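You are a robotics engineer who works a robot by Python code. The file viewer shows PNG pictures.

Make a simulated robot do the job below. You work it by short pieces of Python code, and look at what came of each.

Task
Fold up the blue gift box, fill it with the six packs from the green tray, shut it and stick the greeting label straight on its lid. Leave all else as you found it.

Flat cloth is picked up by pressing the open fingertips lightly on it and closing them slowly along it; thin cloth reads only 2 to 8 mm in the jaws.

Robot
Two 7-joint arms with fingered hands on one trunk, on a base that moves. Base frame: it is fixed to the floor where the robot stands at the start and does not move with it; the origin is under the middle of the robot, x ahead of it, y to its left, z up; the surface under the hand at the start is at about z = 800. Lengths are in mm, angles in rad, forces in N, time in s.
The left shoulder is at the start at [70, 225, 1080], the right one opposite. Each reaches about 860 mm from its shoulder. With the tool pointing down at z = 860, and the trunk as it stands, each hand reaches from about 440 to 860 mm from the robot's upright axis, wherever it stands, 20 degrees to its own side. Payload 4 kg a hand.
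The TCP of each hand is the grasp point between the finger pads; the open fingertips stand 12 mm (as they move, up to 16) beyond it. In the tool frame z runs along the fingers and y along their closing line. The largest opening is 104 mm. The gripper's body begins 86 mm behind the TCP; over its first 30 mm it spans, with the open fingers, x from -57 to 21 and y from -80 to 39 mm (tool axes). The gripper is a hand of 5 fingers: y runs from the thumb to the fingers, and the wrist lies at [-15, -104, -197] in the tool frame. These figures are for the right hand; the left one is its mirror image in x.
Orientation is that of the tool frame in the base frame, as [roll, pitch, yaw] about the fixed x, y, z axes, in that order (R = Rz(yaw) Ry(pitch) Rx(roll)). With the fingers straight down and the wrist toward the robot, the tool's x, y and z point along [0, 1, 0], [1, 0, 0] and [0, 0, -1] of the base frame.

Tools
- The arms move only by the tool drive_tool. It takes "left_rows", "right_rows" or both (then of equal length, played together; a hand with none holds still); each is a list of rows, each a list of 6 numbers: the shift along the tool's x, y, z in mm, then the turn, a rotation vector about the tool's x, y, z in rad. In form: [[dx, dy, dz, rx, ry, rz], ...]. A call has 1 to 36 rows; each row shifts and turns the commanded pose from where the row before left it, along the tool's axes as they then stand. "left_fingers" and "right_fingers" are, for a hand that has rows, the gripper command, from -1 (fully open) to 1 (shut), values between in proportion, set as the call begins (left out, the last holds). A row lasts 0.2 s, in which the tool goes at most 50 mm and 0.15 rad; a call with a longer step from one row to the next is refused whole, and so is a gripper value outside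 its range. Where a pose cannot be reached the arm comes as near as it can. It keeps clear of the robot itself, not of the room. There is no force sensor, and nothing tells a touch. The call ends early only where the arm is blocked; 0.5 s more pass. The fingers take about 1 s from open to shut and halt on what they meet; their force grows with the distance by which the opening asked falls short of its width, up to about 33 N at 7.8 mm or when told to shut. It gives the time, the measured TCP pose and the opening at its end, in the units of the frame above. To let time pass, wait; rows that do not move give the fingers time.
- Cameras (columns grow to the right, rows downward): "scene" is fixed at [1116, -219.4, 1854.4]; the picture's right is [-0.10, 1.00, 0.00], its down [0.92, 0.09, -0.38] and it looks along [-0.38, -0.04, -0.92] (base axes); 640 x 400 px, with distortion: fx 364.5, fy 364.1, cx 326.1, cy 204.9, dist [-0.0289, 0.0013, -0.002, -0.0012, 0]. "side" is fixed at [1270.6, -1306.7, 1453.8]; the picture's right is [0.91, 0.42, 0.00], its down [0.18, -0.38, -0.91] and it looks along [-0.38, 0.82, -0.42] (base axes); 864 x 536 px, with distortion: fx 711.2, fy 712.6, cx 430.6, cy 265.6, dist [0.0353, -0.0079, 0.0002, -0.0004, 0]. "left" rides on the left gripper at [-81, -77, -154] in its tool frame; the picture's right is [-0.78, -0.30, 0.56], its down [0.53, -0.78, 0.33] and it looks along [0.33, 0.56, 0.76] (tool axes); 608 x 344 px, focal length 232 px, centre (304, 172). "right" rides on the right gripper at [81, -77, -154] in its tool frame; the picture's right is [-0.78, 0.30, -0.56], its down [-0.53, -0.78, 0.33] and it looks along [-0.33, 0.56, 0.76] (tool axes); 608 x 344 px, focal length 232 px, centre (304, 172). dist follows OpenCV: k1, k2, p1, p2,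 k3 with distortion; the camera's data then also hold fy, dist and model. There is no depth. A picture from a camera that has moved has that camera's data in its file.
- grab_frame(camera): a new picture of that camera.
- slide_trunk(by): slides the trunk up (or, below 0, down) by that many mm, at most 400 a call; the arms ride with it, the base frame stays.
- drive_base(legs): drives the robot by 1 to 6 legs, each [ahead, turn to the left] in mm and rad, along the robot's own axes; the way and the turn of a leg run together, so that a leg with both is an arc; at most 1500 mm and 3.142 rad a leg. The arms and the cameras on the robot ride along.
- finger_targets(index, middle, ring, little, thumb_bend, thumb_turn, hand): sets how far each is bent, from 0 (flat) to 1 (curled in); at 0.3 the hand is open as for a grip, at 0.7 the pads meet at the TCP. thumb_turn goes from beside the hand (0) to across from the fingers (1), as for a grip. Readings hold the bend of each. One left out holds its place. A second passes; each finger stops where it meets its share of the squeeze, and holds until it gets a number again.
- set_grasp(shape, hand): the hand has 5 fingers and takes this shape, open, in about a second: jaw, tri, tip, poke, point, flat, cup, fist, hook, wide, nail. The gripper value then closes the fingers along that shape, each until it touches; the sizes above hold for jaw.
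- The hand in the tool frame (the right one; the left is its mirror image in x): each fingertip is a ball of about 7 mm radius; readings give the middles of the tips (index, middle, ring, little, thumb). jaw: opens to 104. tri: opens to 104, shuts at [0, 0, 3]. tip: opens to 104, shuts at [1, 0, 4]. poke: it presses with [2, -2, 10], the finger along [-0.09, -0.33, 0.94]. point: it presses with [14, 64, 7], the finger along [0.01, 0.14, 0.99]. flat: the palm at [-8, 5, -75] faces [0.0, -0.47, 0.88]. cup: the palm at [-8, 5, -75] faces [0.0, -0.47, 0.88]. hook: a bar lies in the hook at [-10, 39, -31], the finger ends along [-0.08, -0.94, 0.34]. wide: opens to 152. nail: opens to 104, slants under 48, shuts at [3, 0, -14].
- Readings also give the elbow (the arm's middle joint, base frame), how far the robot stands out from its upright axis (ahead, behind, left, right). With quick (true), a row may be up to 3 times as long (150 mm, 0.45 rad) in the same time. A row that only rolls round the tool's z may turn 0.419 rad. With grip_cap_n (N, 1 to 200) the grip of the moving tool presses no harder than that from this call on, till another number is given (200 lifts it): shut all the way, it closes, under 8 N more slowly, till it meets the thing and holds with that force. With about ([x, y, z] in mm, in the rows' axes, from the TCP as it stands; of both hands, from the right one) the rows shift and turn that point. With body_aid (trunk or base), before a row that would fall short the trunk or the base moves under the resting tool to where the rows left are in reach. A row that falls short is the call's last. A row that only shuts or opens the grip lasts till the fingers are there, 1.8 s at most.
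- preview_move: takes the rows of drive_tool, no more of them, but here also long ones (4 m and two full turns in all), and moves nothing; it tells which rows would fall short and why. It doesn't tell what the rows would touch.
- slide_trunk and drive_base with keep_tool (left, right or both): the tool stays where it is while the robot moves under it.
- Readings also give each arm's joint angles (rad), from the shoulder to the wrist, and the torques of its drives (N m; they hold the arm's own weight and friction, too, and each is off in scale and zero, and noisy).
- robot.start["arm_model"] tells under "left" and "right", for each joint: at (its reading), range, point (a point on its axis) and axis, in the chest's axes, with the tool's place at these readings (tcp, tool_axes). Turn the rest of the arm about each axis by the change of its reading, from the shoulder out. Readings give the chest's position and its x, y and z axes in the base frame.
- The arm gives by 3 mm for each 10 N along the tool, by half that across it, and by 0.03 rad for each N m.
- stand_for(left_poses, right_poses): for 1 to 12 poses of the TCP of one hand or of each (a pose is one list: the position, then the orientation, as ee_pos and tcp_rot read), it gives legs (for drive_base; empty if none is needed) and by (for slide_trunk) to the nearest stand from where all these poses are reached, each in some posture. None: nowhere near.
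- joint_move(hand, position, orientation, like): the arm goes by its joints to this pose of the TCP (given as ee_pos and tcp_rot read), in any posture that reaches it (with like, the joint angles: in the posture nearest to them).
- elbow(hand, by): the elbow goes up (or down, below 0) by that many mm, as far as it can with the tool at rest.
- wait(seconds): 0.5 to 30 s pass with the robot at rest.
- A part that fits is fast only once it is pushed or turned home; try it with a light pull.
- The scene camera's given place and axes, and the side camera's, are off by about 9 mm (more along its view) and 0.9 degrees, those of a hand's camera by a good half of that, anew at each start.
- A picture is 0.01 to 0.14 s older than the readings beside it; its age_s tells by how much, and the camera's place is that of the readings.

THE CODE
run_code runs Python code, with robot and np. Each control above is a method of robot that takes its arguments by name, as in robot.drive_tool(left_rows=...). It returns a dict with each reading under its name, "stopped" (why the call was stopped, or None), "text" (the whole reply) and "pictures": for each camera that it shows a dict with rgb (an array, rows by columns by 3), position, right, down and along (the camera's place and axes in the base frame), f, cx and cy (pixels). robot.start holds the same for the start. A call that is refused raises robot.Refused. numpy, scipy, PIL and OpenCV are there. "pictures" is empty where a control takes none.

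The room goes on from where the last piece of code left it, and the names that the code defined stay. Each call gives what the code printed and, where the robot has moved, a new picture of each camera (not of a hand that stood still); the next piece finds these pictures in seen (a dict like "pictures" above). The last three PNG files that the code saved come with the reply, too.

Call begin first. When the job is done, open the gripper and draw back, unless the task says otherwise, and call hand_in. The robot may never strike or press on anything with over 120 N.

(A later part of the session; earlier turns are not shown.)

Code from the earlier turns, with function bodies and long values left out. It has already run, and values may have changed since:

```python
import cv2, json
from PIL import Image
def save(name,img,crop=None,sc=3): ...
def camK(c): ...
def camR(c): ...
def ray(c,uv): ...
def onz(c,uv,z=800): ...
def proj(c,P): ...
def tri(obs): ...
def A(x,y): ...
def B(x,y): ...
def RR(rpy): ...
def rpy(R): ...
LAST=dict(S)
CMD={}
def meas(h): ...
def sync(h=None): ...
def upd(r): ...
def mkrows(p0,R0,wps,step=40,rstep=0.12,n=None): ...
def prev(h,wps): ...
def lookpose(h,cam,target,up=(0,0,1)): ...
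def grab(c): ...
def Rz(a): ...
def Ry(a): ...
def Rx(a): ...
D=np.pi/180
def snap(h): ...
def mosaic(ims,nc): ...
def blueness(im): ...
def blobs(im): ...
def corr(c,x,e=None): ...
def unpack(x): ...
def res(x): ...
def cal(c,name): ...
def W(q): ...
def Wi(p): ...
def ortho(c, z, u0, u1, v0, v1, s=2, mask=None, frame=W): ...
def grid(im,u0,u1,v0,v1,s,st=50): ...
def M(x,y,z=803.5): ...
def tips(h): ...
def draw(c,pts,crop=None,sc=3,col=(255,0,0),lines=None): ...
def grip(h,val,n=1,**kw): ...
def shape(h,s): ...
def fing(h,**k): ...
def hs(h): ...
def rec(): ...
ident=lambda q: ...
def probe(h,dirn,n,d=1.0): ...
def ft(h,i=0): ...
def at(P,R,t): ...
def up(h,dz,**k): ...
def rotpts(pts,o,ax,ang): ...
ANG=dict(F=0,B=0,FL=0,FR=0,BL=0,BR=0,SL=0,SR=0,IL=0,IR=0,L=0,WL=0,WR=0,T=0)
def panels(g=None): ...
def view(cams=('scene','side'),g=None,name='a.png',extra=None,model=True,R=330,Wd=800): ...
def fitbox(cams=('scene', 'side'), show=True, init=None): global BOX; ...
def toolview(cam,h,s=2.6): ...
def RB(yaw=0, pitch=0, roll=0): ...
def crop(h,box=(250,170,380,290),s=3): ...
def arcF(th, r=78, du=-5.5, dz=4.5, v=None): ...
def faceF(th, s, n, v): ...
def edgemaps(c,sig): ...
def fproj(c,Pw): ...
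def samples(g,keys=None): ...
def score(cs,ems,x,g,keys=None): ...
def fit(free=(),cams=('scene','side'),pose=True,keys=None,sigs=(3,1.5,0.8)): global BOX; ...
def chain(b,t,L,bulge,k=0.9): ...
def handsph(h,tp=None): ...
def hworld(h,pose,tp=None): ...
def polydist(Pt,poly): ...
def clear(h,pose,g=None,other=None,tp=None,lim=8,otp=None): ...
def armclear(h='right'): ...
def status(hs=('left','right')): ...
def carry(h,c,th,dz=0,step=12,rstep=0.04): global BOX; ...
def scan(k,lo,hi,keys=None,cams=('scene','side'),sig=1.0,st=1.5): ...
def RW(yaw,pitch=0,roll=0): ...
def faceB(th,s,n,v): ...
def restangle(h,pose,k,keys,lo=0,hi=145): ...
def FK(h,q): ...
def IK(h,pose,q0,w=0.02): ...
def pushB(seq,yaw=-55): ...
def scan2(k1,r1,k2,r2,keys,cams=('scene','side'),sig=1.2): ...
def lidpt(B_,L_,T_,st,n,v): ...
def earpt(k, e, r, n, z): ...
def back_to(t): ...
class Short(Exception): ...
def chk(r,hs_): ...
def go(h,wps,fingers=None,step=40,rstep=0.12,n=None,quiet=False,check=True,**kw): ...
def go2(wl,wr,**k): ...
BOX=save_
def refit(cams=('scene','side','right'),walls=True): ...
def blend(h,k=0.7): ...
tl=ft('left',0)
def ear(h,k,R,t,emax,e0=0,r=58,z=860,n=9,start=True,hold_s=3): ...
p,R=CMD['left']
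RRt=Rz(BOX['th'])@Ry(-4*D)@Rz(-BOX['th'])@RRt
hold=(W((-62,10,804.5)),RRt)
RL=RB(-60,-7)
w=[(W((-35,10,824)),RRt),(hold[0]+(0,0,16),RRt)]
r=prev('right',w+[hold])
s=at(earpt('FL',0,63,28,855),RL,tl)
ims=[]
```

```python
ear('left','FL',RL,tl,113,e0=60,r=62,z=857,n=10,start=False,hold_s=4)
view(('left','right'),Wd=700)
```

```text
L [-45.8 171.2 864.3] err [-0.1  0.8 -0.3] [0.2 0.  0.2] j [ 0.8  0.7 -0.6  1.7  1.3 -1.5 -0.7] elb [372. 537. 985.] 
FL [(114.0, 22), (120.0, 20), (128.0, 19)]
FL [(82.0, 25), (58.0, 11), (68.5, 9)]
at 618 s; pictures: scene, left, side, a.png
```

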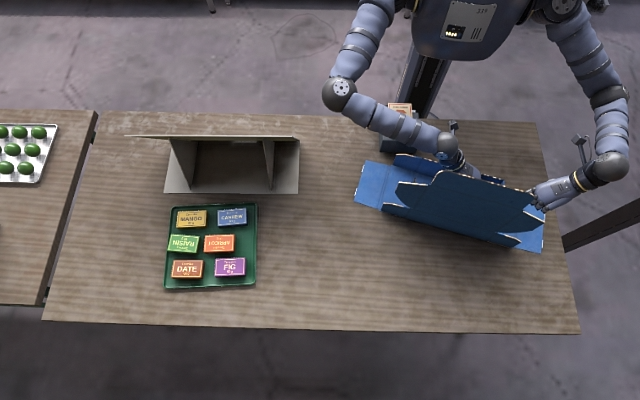

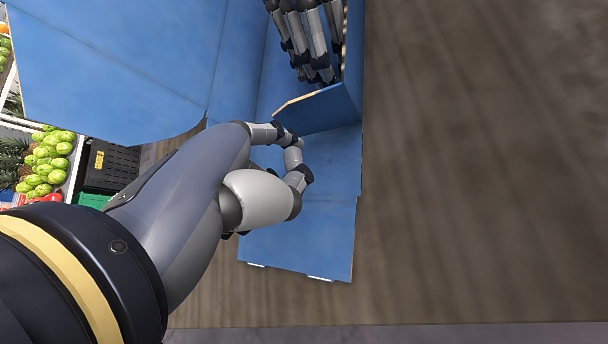

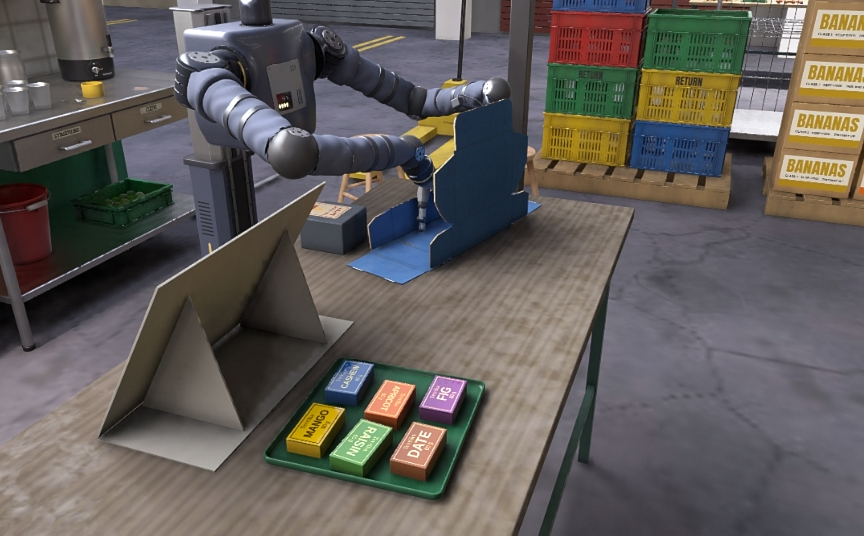

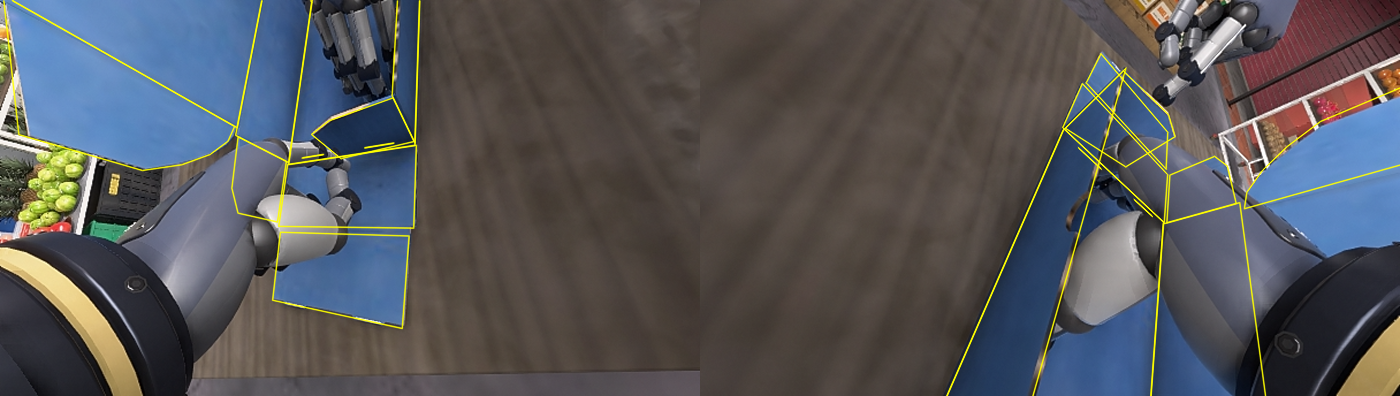

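```python
ear('left','FL',RL,tl,119,e0=75,r=61,z=857,n=10,start=False,hold_s=4)
p,R=CMD['left'];go('left',[(W(Wi(p)+(0,45,25)),R)],quiet=True)
up('right',18,step=10,quiet=True)
RRt=RB(90);hold=(W((27,5,805)),RRt)
print(clear('right',hold,dict(B=87,L=0,BL=118),lim=6))
RL=RB(-35,-5);ANG.update(B=87,L=0)
for e,n in ((0,22),(0,9),(30,9),(60,9),(90,9),(120,9)):
    print(e,clear('left',at(earpt('BL',e,62,n,858),RL,tl),{'BL':e},hold,lim=6))
w=[(W((0,5,824)),RRt),(hold[0]+(0,0,16),RRt)]
r=prev('right',w+[hold]);assert 'every row' in r['text']
go('right',w,step=8);go('right',[hold],step=8)
scan2('B',np.arange(76,100,1.5),'L',np.arange(-9,8,1.5),['B','L','T','WL','WR','BR','BL'],('scene','side','left'))
view(('left','side'),Wd=600)
```

```text
L [-46.6 165.4 864.6] err [ 1.8  0.7 -0. ] [ 0.2 -0.1  0.1] j [ 0.8  0.7 -0.6  1.7  1.3 -1.5 -0.6] elb [369. 538. 980.] 
FL [(118.0, 24), (128.0, 22), (134.0, 20)]
FL [(89.5, 26), (58.0, 11), (110.5, 10)]
{'base:t3': -8, 'base:i3': -8, 'base:m3': -7, 'base:r3': -6, 'B:palm': -2, 'B:l1': -1, 'B:l2': 1, 'B:l3': 2, 'L:palm': -3, 'L:l1': -1, 'L:wrist': 4, 'tab:m3': -6, 'tab:i3': -5, 'tab:t3': -4, 'tab:r3': -2}
0 {'WL:palm': 5, 'hands i2-l1': 104}
0 {'BL:i3': 1, 'BL:i2': 3, 'hands i2-l1': 101}
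30 {'BL:i3': 0, 'BL:i2': 0, 'hands i2-l1': 94}
60 {'BL:i2': -2, 'BL:i3': -2, 'hands i2-l1': 80}
90 {'BL:i2': -4, 'BL:i3': -4, 'hands i3-m1': 55}
120 {'BL:i2': -5, 'BL:i3': -5, 'hands i3-m1': 23}
every row is in reach
right fingertips at the last pose, as now bent (base frame): [[685.0, 196.0, 801.0], [701.0, 192.0, 800.0], [717.0, 190.0, 805.0], [732.0, 183.0, 824.0], [666.0, 78.0, 804.0]]
R [ 26.2   5.3 819.3] err [-0.8  0.3 -1.7] [-0.1 -0.   0.2] j [ 1.3  0.3 -1.6  1.3  1.6 -0.8 -0.5] elb [ 486. -215. 1067.] board 121
R [ 26.3   6.5 813.7] err [-0.7  1.5  8.7] [ 1.  -0.6 -0. ] j [ 1.3  0.3 -1.5  1.3  1.6 -0.8 -0.5] elb [ 483. -213. 1060.] board 121
B 88.0 L -1.5 304
at 634 s; pictures: scene, right, left, side, a.png
```

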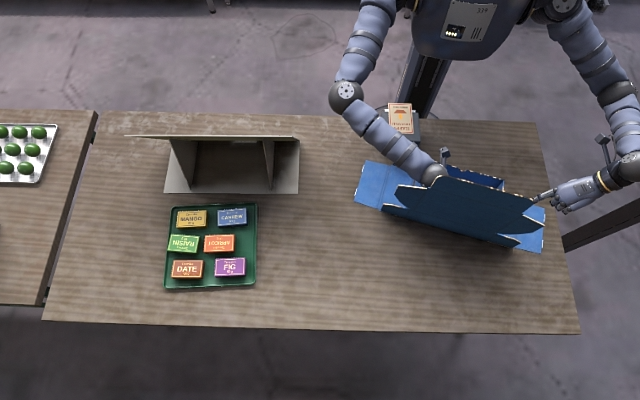

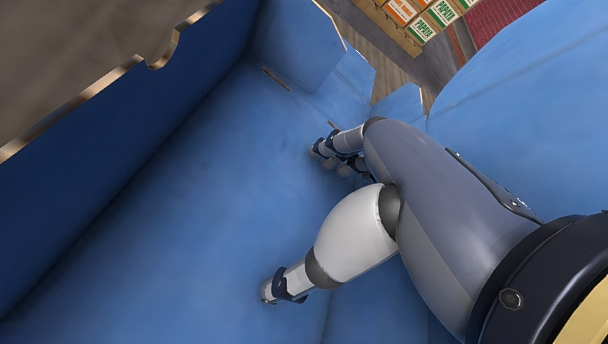

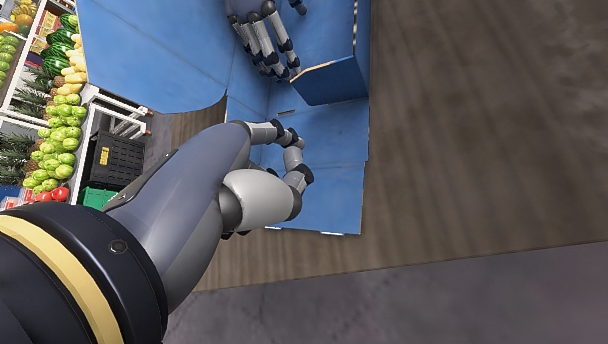

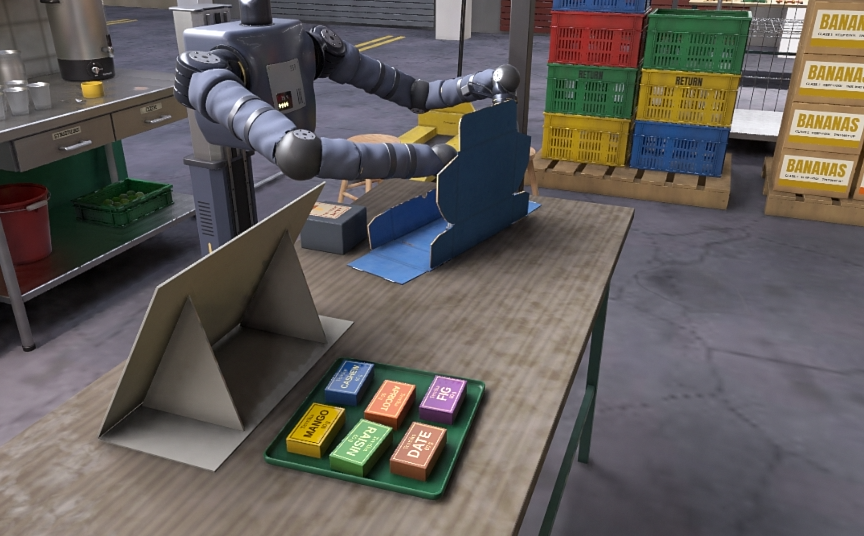

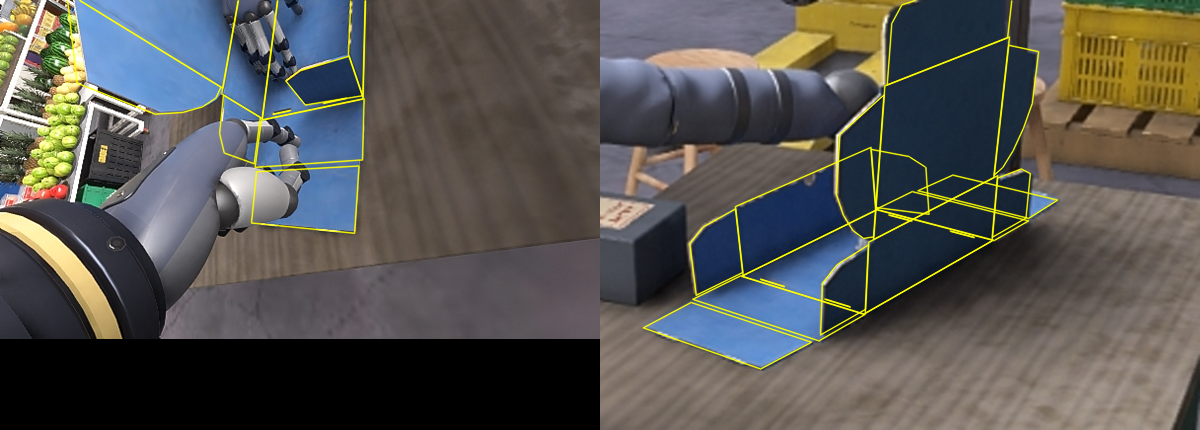

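```python
ANG.update(B=88,L=-1.5)
w=[at(W((60,260,875)),RL,tl),at(W((103,240,858)),RL,tl),at(earpt('BL',0,63,20,858),RL,tl)]
print([clear('left',x,None,hold,lim=6) for x in w])
go('left',w[:2],quiet=True);blend('left');go('left',w[2:],step=12)
go('left',[at(earpt('BL',e,62,10,858),RL,tl) for e in (0,15,30,45)],step=8)
scan('BL',15,70,None,('left','right'))
assert ANG['BL']>30
ear('left','BL',RL,tl,117,e0=60,r=60,z=859,n=11,start=False,hold_s=4)
view(('left','right'),Wd=700)
```

```text
[{'hands i2-l1': 172}, {'hands i2-l1': 154}, {'hands i2-l1': 104}]
L [ 60.3 236.7 863.3] err [-0.7  1.4 -0.2] [-0.1 -0.2 -0.1] j [ 0.9  0.6 -0.6  1.2  1.2 -1.3 -0.5] elb [419. 502. 999.] 
L [  2.7 223.6 864.3] err [-1.6  0.4  0.8] [-0.1 -0.2 -0. ] j [ 0.8  0.7 -0.6  1.5  1.2 -1.4 -0.4] elb [372. 539. 988.] 
BL [(45.0, 17), (54.0, 10), (34.5, 9)]
L [-17.8 155.5 864.7] err [-0.4  0.6  0.2] [-0.1 -0.2 -0. ] j [ 0.7  0.7 -0.6  1.7  1.1 -1.4 -0.2] elb [372. 529. 974.] 
BL [(116.0, 26), (130.0, 15), (124.0, 14)]
BL [(85.0, 32), (88.0, 30), (74.5, 20)]
at 651 s; pictures: scene, left, side, a.png
```

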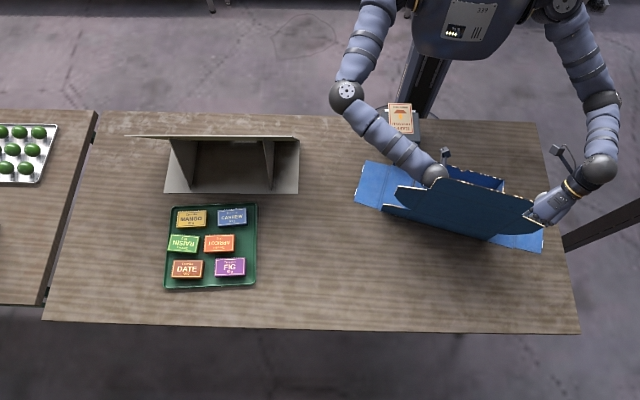

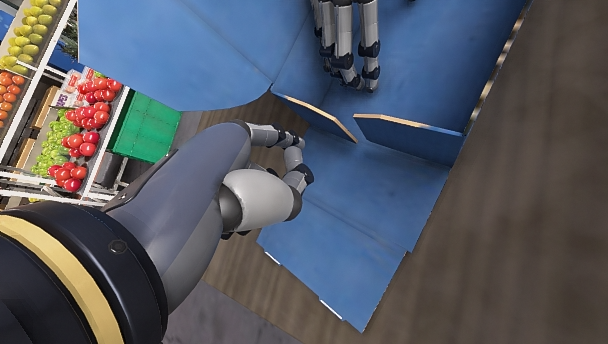

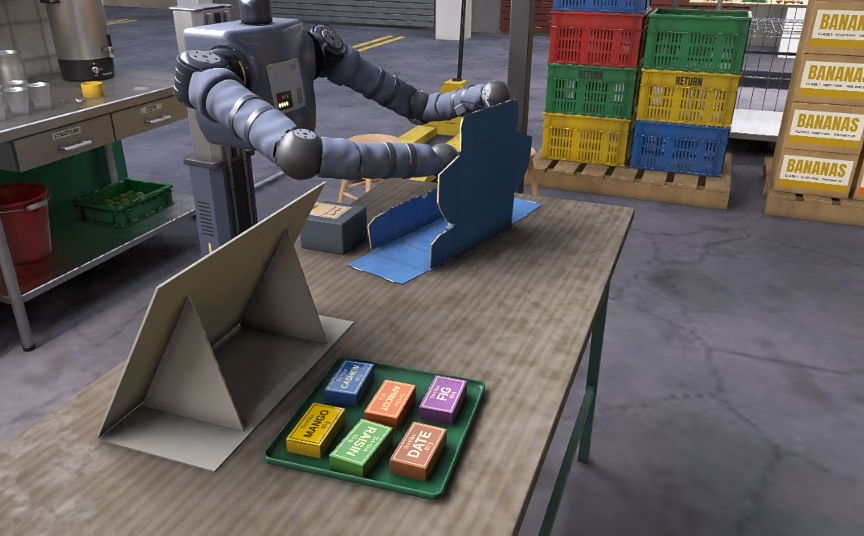

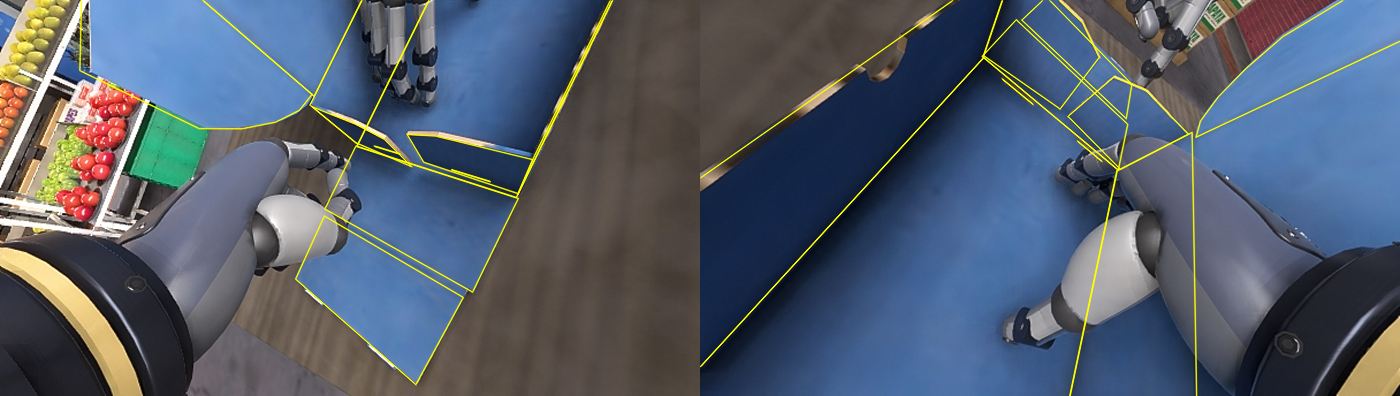

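```python
ANG.update(BL=86,FL=89)
p,R=CMD['left'];go('left',[(W(Wi(p)+(0,50,15)),R),(W((-10,290,900)),RB(-68))],quiet=True)
up('right',18,step=10,quiet=True)
RRt=RB(85);hold=(W((-12,-55,805)),RRt)
go('right',[(W((0,5,824)),RB(90)),(hold[0]+(0,0,18),RRt)],step=12,quiet=True);blend('right');go('right',[hold],step=8)
shape('left','nail');grip('left',0.2);fing('left',index=0.95);grip0=fing('left',index=0.95);hs('left');tl=ft('left',4)
refit(('scene','side','right','left'))
def sidept(sv,S_,I_,s,n,u):
    # point off the outer face of the inner panel: s from its crease, n off the face
    a=S_*D;b=(S_+I_/2)*D;c=(S_+I_)*D
    e=lambda x:np.array([np.cos(x),np.sin(x)])
    p=np.array([128,802.5])+78.5*e(a)+7*e(b)+s*e(c)+n*np.array([np.sin(c),-np.cos(c)])
    return W((u,sv*p[0],p[1]))
RL=RB(-68)
go('left',[at(W((-5,310,822)),RL,tl)],quiet=True);blend('left')
go('left',[at(W((-5,308,806)),RL,tl)],step=8);print(Wi(tips('left')[4]))
view(('left','right'),Wd=700)
```

```text
R [-11.1 -54.5 812.4] err [0.9 0.5 7.4] [ 0.9 -0.8  0. ] j [ 1.3  0.6 -1.6  1.6  1.5 -0.7 -0.3] elb [ 456. -283. 1072.] board 102
left fingers 16.4 [0.89, 0.93, 0.95, 0.96, 0.42, 1.0] [[-5.0, -8.7, -37.9], [9.3, -3.7, -47.2], [25.0, -7.0, -55.7], [37.0, -8.5, -61.9], [-0.9, -29.0, -15.6]]
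BOX [651.8 137.9] -11.77 {} 419
B 70.0 L -4.5 375
F [(85.5, 212), (99.0, 127), (102.0, 127)]
L [  7.1 282.2 793. ] err [0.4 0.8 2.6] [ 0.2 -0.  -0.1] j [ 0.9  0.6 -0.6  0.9  1.4 -1.5 -1.4] elb [402. 507. 995.] 
[ -4.5 308.7 808.7]
at 668 s; pictures: scene, right, left, side, a.png
```

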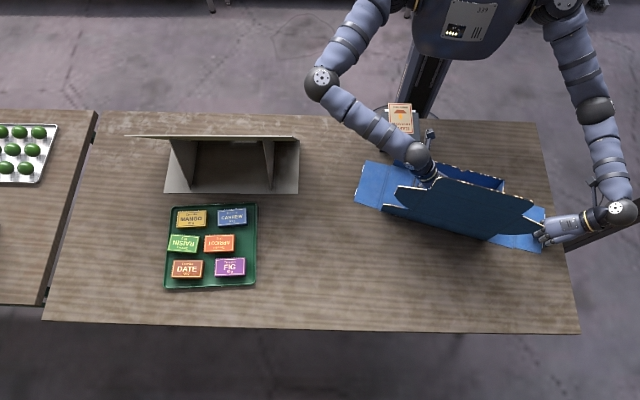

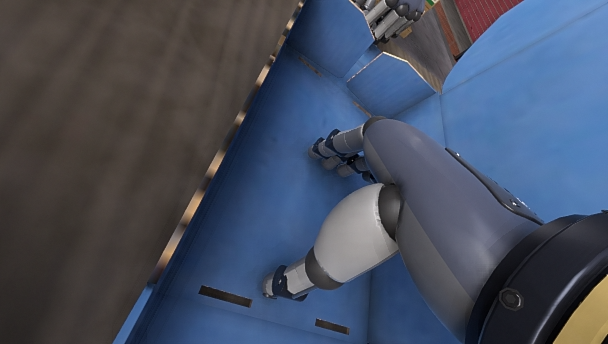

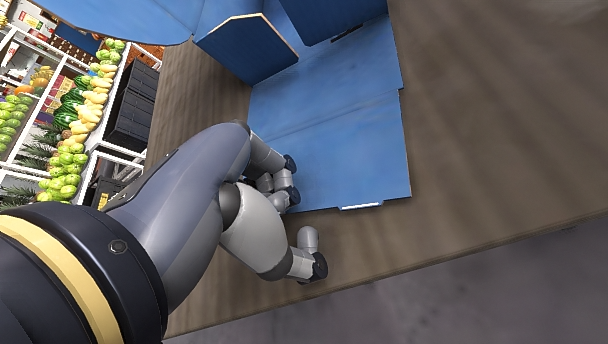

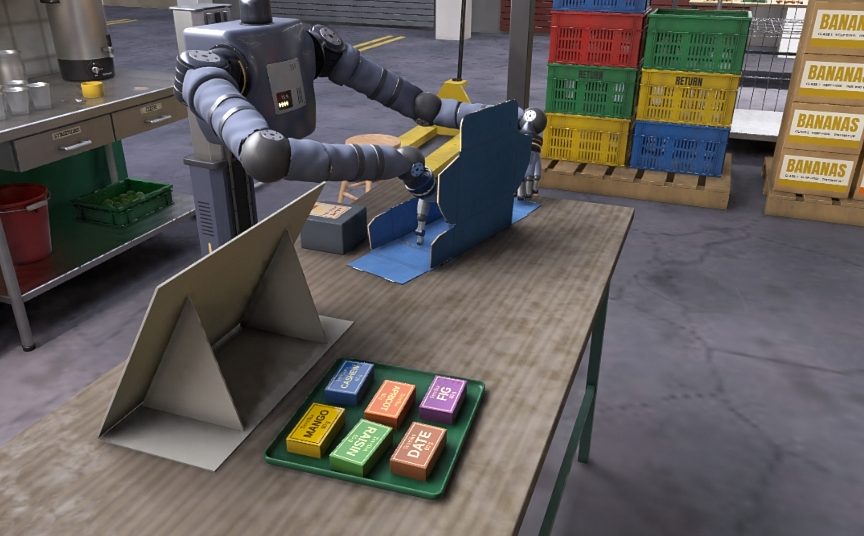

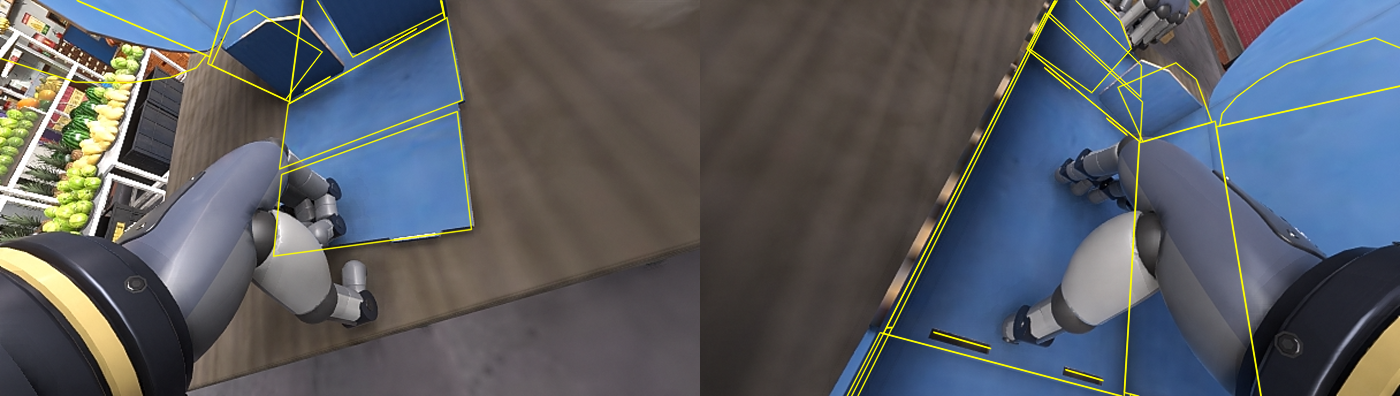

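```python
ANG.update(B=87,L=-1)
ims=[]
for v,z in ((298,806),(294,806),(290,806),(290,812),(289.5,820),(288,832),(285,845)):
    go('left',[at(W((-5,v,z)),RL,tl)],step=5,quiet=True)
    print(v,z,Wi(tips('left')[4]),ft('left',4));ims.append(crop('left',(250,160,420,290),2.3))
Image.fromarray(mosaic(ims,4)).save('a.png')
```

```text
298 806 [ -3.8 299.5 808. ] [ -0.9 -29.  -15.6]
294 806 [ -3.7 294.9 808.7] [ -0.9 -29.  -15.6]
290 806 [ -3.3 292.6 808.2] [ -0.7 -28.8 -15.2]
290 812 [ -4.7 294.1 811.5] [  0.1 -30.9 -14.2]
289.5 820 [ -5.  294.7 818.2] [  0.1 -30.9 -14.2]
288 832 [ -5.1 292.7 831.6] [  0.1 -30.9 -14.2]
285 845 [ -5.3 289.  843.5] [  0.1 -30.9 -14.2]
at 676 s; pictures: scene, left, side, a.png
```

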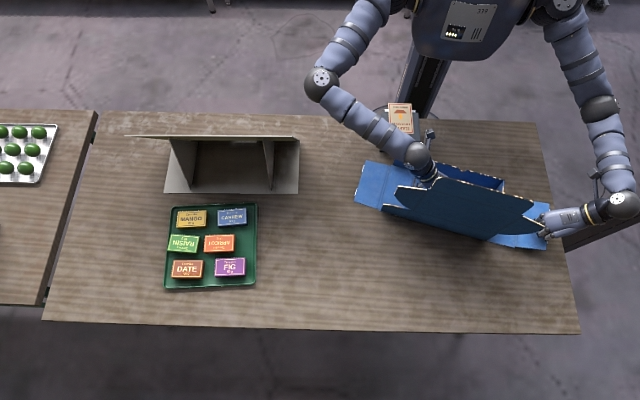

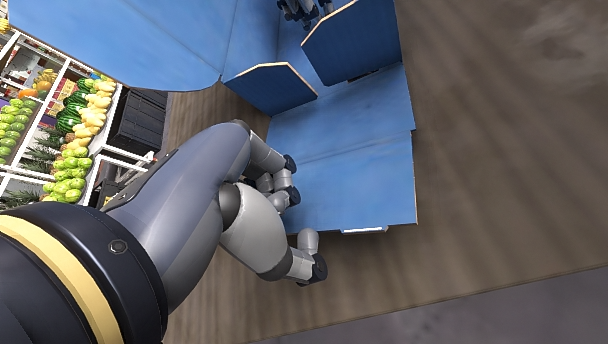

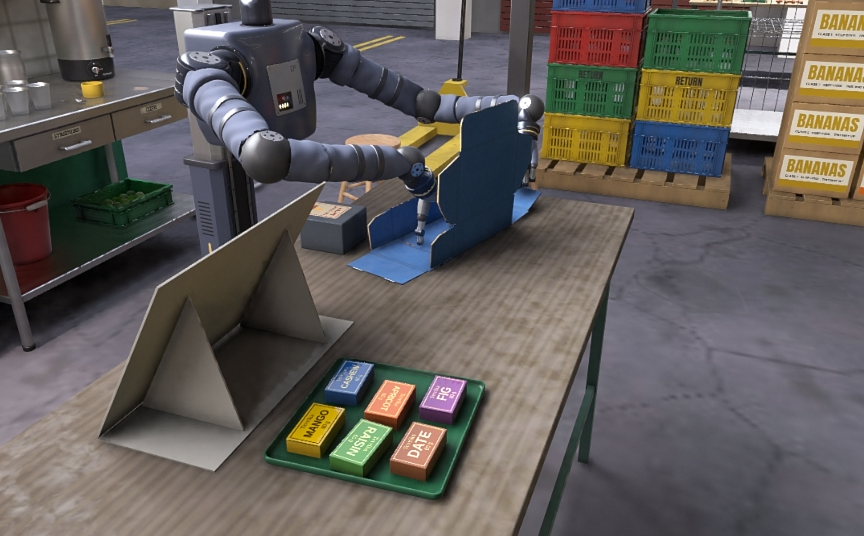

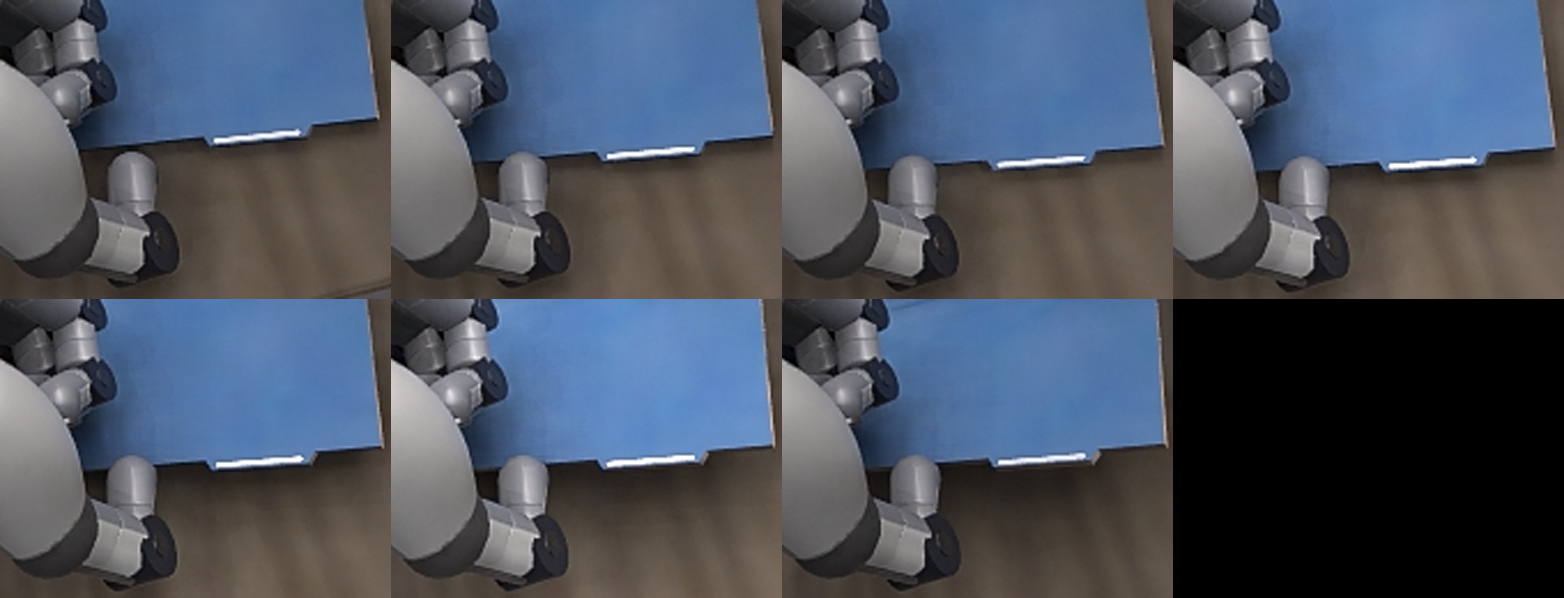

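```python
RL2=RB(-78)
arc=[at(W((-8,128+160*np.cos(t*D)+5,802.5+160*np.sin(t*D)+4.5)),RL,tl) for t in (22,30,38,46)]
arc+=[at(sidept(1,S_,I_,s,n,-12),RL2,tl) for S_,I_,s,n in ((52,5,81,5),(62,6,77,8),(74,8,71,9),(86,10,67,9))]
print(clear('left',arc[-1],dict(SL=86,IL=10),hold))
go('left',arc[:4],step=12);scan2('SL',np.arange(30,56,2),'IL',np.arange(-10,30,3),['SL','IL'],('left','right','scene'))
go('left',arc[4:],step=12);scan2('SL',np.arange(66,94,2),'IL',np.arange(-6,45,3),['SL','IL'],('left','right','scene','side'))
view(('left','right','scene','side'),Wd=600,R=230)
```

```text
{'IL:t3': 3, 'IL:r2': 7, 'IL:r3': 7, 'hands m1-palm': 113}
L [  5.4 217.6 908.1] err [ 1.7 -0.   1.6] [ 0.1 -0.2 -0.2] j [ 0.9  0.7 -0.6  1.3  1.5 -1.6 -1. ] elb [ 410.  524. 1013.] 
SL 36 IL 20 56
L [ -4.4 108.6 941.1] err [0.7 1.5 1.3] [0.2 0.2 0.2] j [ 1.   0.5 -0.7  1.5  1.5 -1.6 -0.9] elb [ 440.  482. 1012.] 
SL 90 IL -6 73
at 684 s; pictures: scene, left, side, a.png
```

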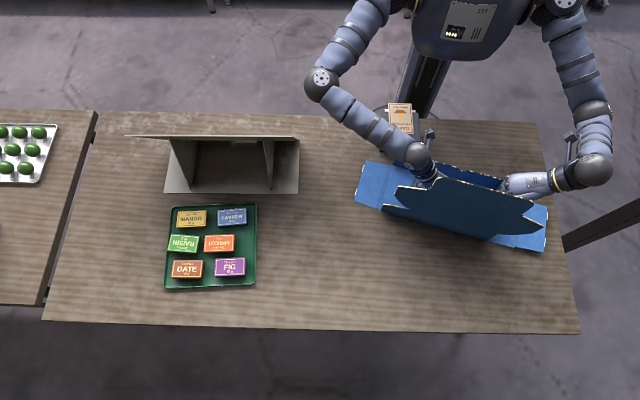

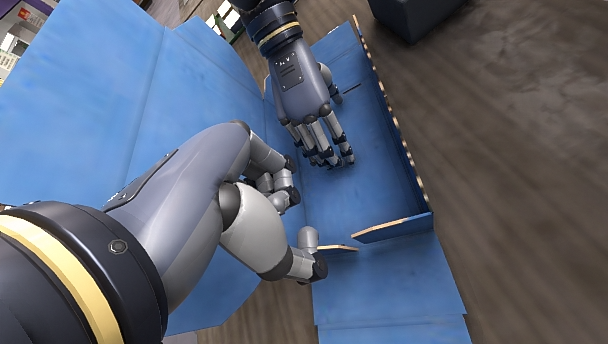

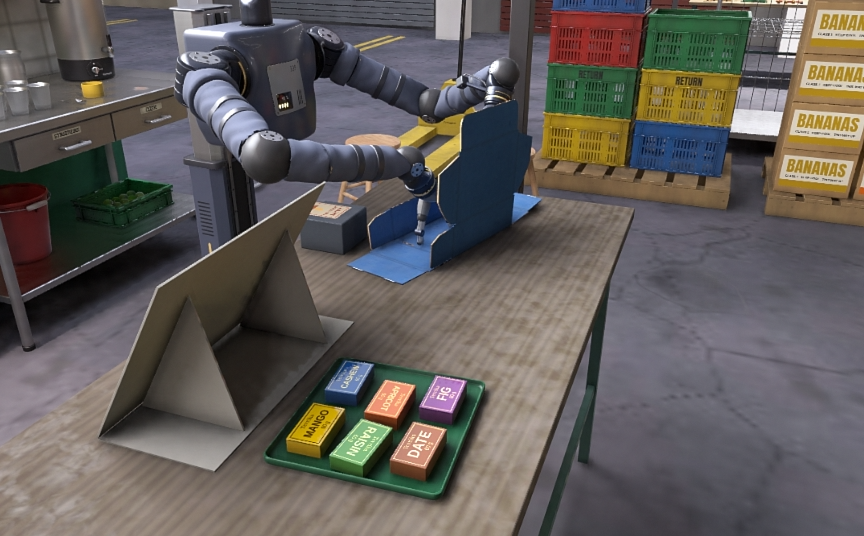

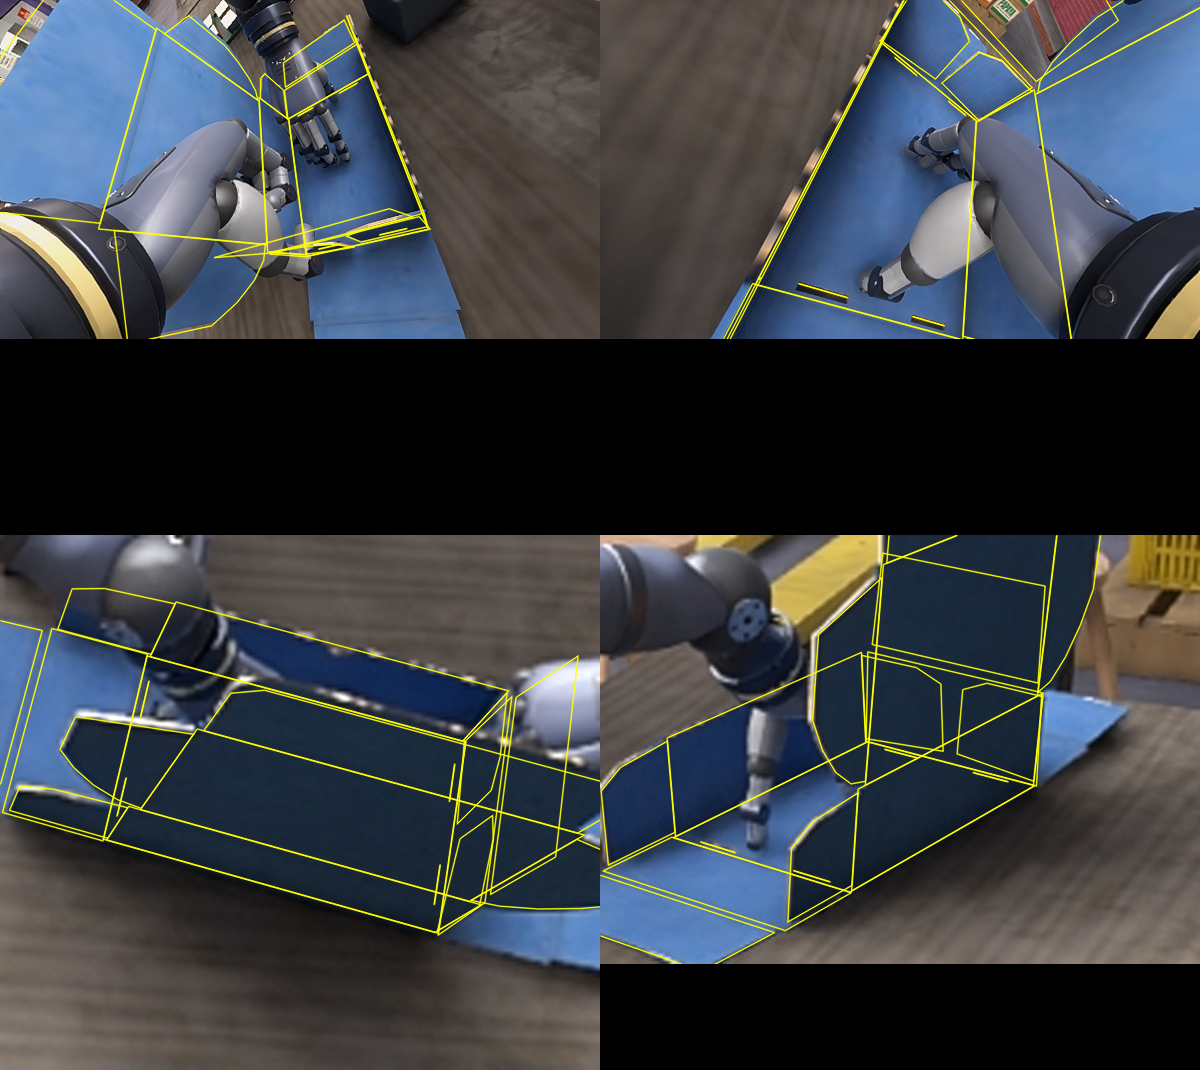

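```python
import inspect
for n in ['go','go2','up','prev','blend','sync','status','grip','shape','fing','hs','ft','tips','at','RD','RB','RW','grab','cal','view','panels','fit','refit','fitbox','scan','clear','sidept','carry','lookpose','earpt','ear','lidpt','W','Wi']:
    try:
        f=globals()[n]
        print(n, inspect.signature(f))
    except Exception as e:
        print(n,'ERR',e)
print(ANG, BOX)
status()
cams={k:grab(k) for k in ['scene','side','left','right']}
print({k:(v.keys() if isinstance(v,dict) else type(v)) for k,v in cams.items()})
```

```text
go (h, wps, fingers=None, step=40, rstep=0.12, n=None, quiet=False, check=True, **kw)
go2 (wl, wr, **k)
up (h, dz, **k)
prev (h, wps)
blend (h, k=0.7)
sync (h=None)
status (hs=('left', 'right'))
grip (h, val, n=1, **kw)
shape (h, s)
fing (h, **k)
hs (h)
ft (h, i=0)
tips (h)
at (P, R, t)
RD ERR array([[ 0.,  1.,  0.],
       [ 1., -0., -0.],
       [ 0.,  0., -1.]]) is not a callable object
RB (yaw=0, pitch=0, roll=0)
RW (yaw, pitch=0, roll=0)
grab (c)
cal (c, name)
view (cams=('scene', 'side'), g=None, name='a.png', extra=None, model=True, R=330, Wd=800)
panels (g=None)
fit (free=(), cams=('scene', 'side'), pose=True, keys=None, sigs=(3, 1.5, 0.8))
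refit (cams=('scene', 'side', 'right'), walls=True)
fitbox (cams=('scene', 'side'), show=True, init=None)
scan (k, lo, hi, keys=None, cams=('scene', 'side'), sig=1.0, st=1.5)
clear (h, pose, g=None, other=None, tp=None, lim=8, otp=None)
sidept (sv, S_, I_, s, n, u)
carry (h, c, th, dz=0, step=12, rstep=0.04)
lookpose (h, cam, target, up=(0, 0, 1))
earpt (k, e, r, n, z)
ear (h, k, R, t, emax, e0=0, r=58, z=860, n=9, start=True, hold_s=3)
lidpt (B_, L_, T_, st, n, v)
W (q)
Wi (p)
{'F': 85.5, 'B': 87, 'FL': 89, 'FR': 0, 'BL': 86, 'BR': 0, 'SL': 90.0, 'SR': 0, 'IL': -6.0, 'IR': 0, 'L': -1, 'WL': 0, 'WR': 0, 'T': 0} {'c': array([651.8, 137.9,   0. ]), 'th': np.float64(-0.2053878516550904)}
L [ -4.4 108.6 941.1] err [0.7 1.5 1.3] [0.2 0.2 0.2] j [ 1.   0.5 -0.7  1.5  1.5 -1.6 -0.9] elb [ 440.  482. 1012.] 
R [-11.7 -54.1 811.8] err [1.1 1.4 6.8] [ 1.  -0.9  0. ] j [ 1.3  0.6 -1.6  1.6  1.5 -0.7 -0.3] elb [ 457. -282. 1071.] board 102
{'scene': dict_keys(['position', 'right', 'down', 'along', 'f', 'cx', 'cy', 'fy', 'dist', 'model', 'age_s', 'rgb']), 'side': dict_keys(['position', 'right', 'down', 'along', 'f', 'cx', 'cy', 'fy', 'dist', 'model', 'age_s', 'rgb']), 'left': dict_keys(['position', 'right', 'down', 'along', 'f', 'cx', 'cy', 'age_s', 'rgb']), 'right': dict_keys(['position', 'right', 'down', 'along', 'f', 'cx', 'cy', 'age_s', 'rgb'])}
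at 686 s; pictures: none, as the robot has not moved
```

```python
ANG['SL']=12; ANG['IL']=0
view(('scene','side','left','right'),name='a.png')
from PIL import Image
Image.fromarray(cams['scene']['rgb']).resize((1600,1000),Image.LANCZOS).save('b.png')
Image.fromarray(cams['side']['rgb']).resize((1728,1072),Image.LANCZOS).save('c.png')
```

```text
at 688 s; pictures: a.png, b.png, c.png
```

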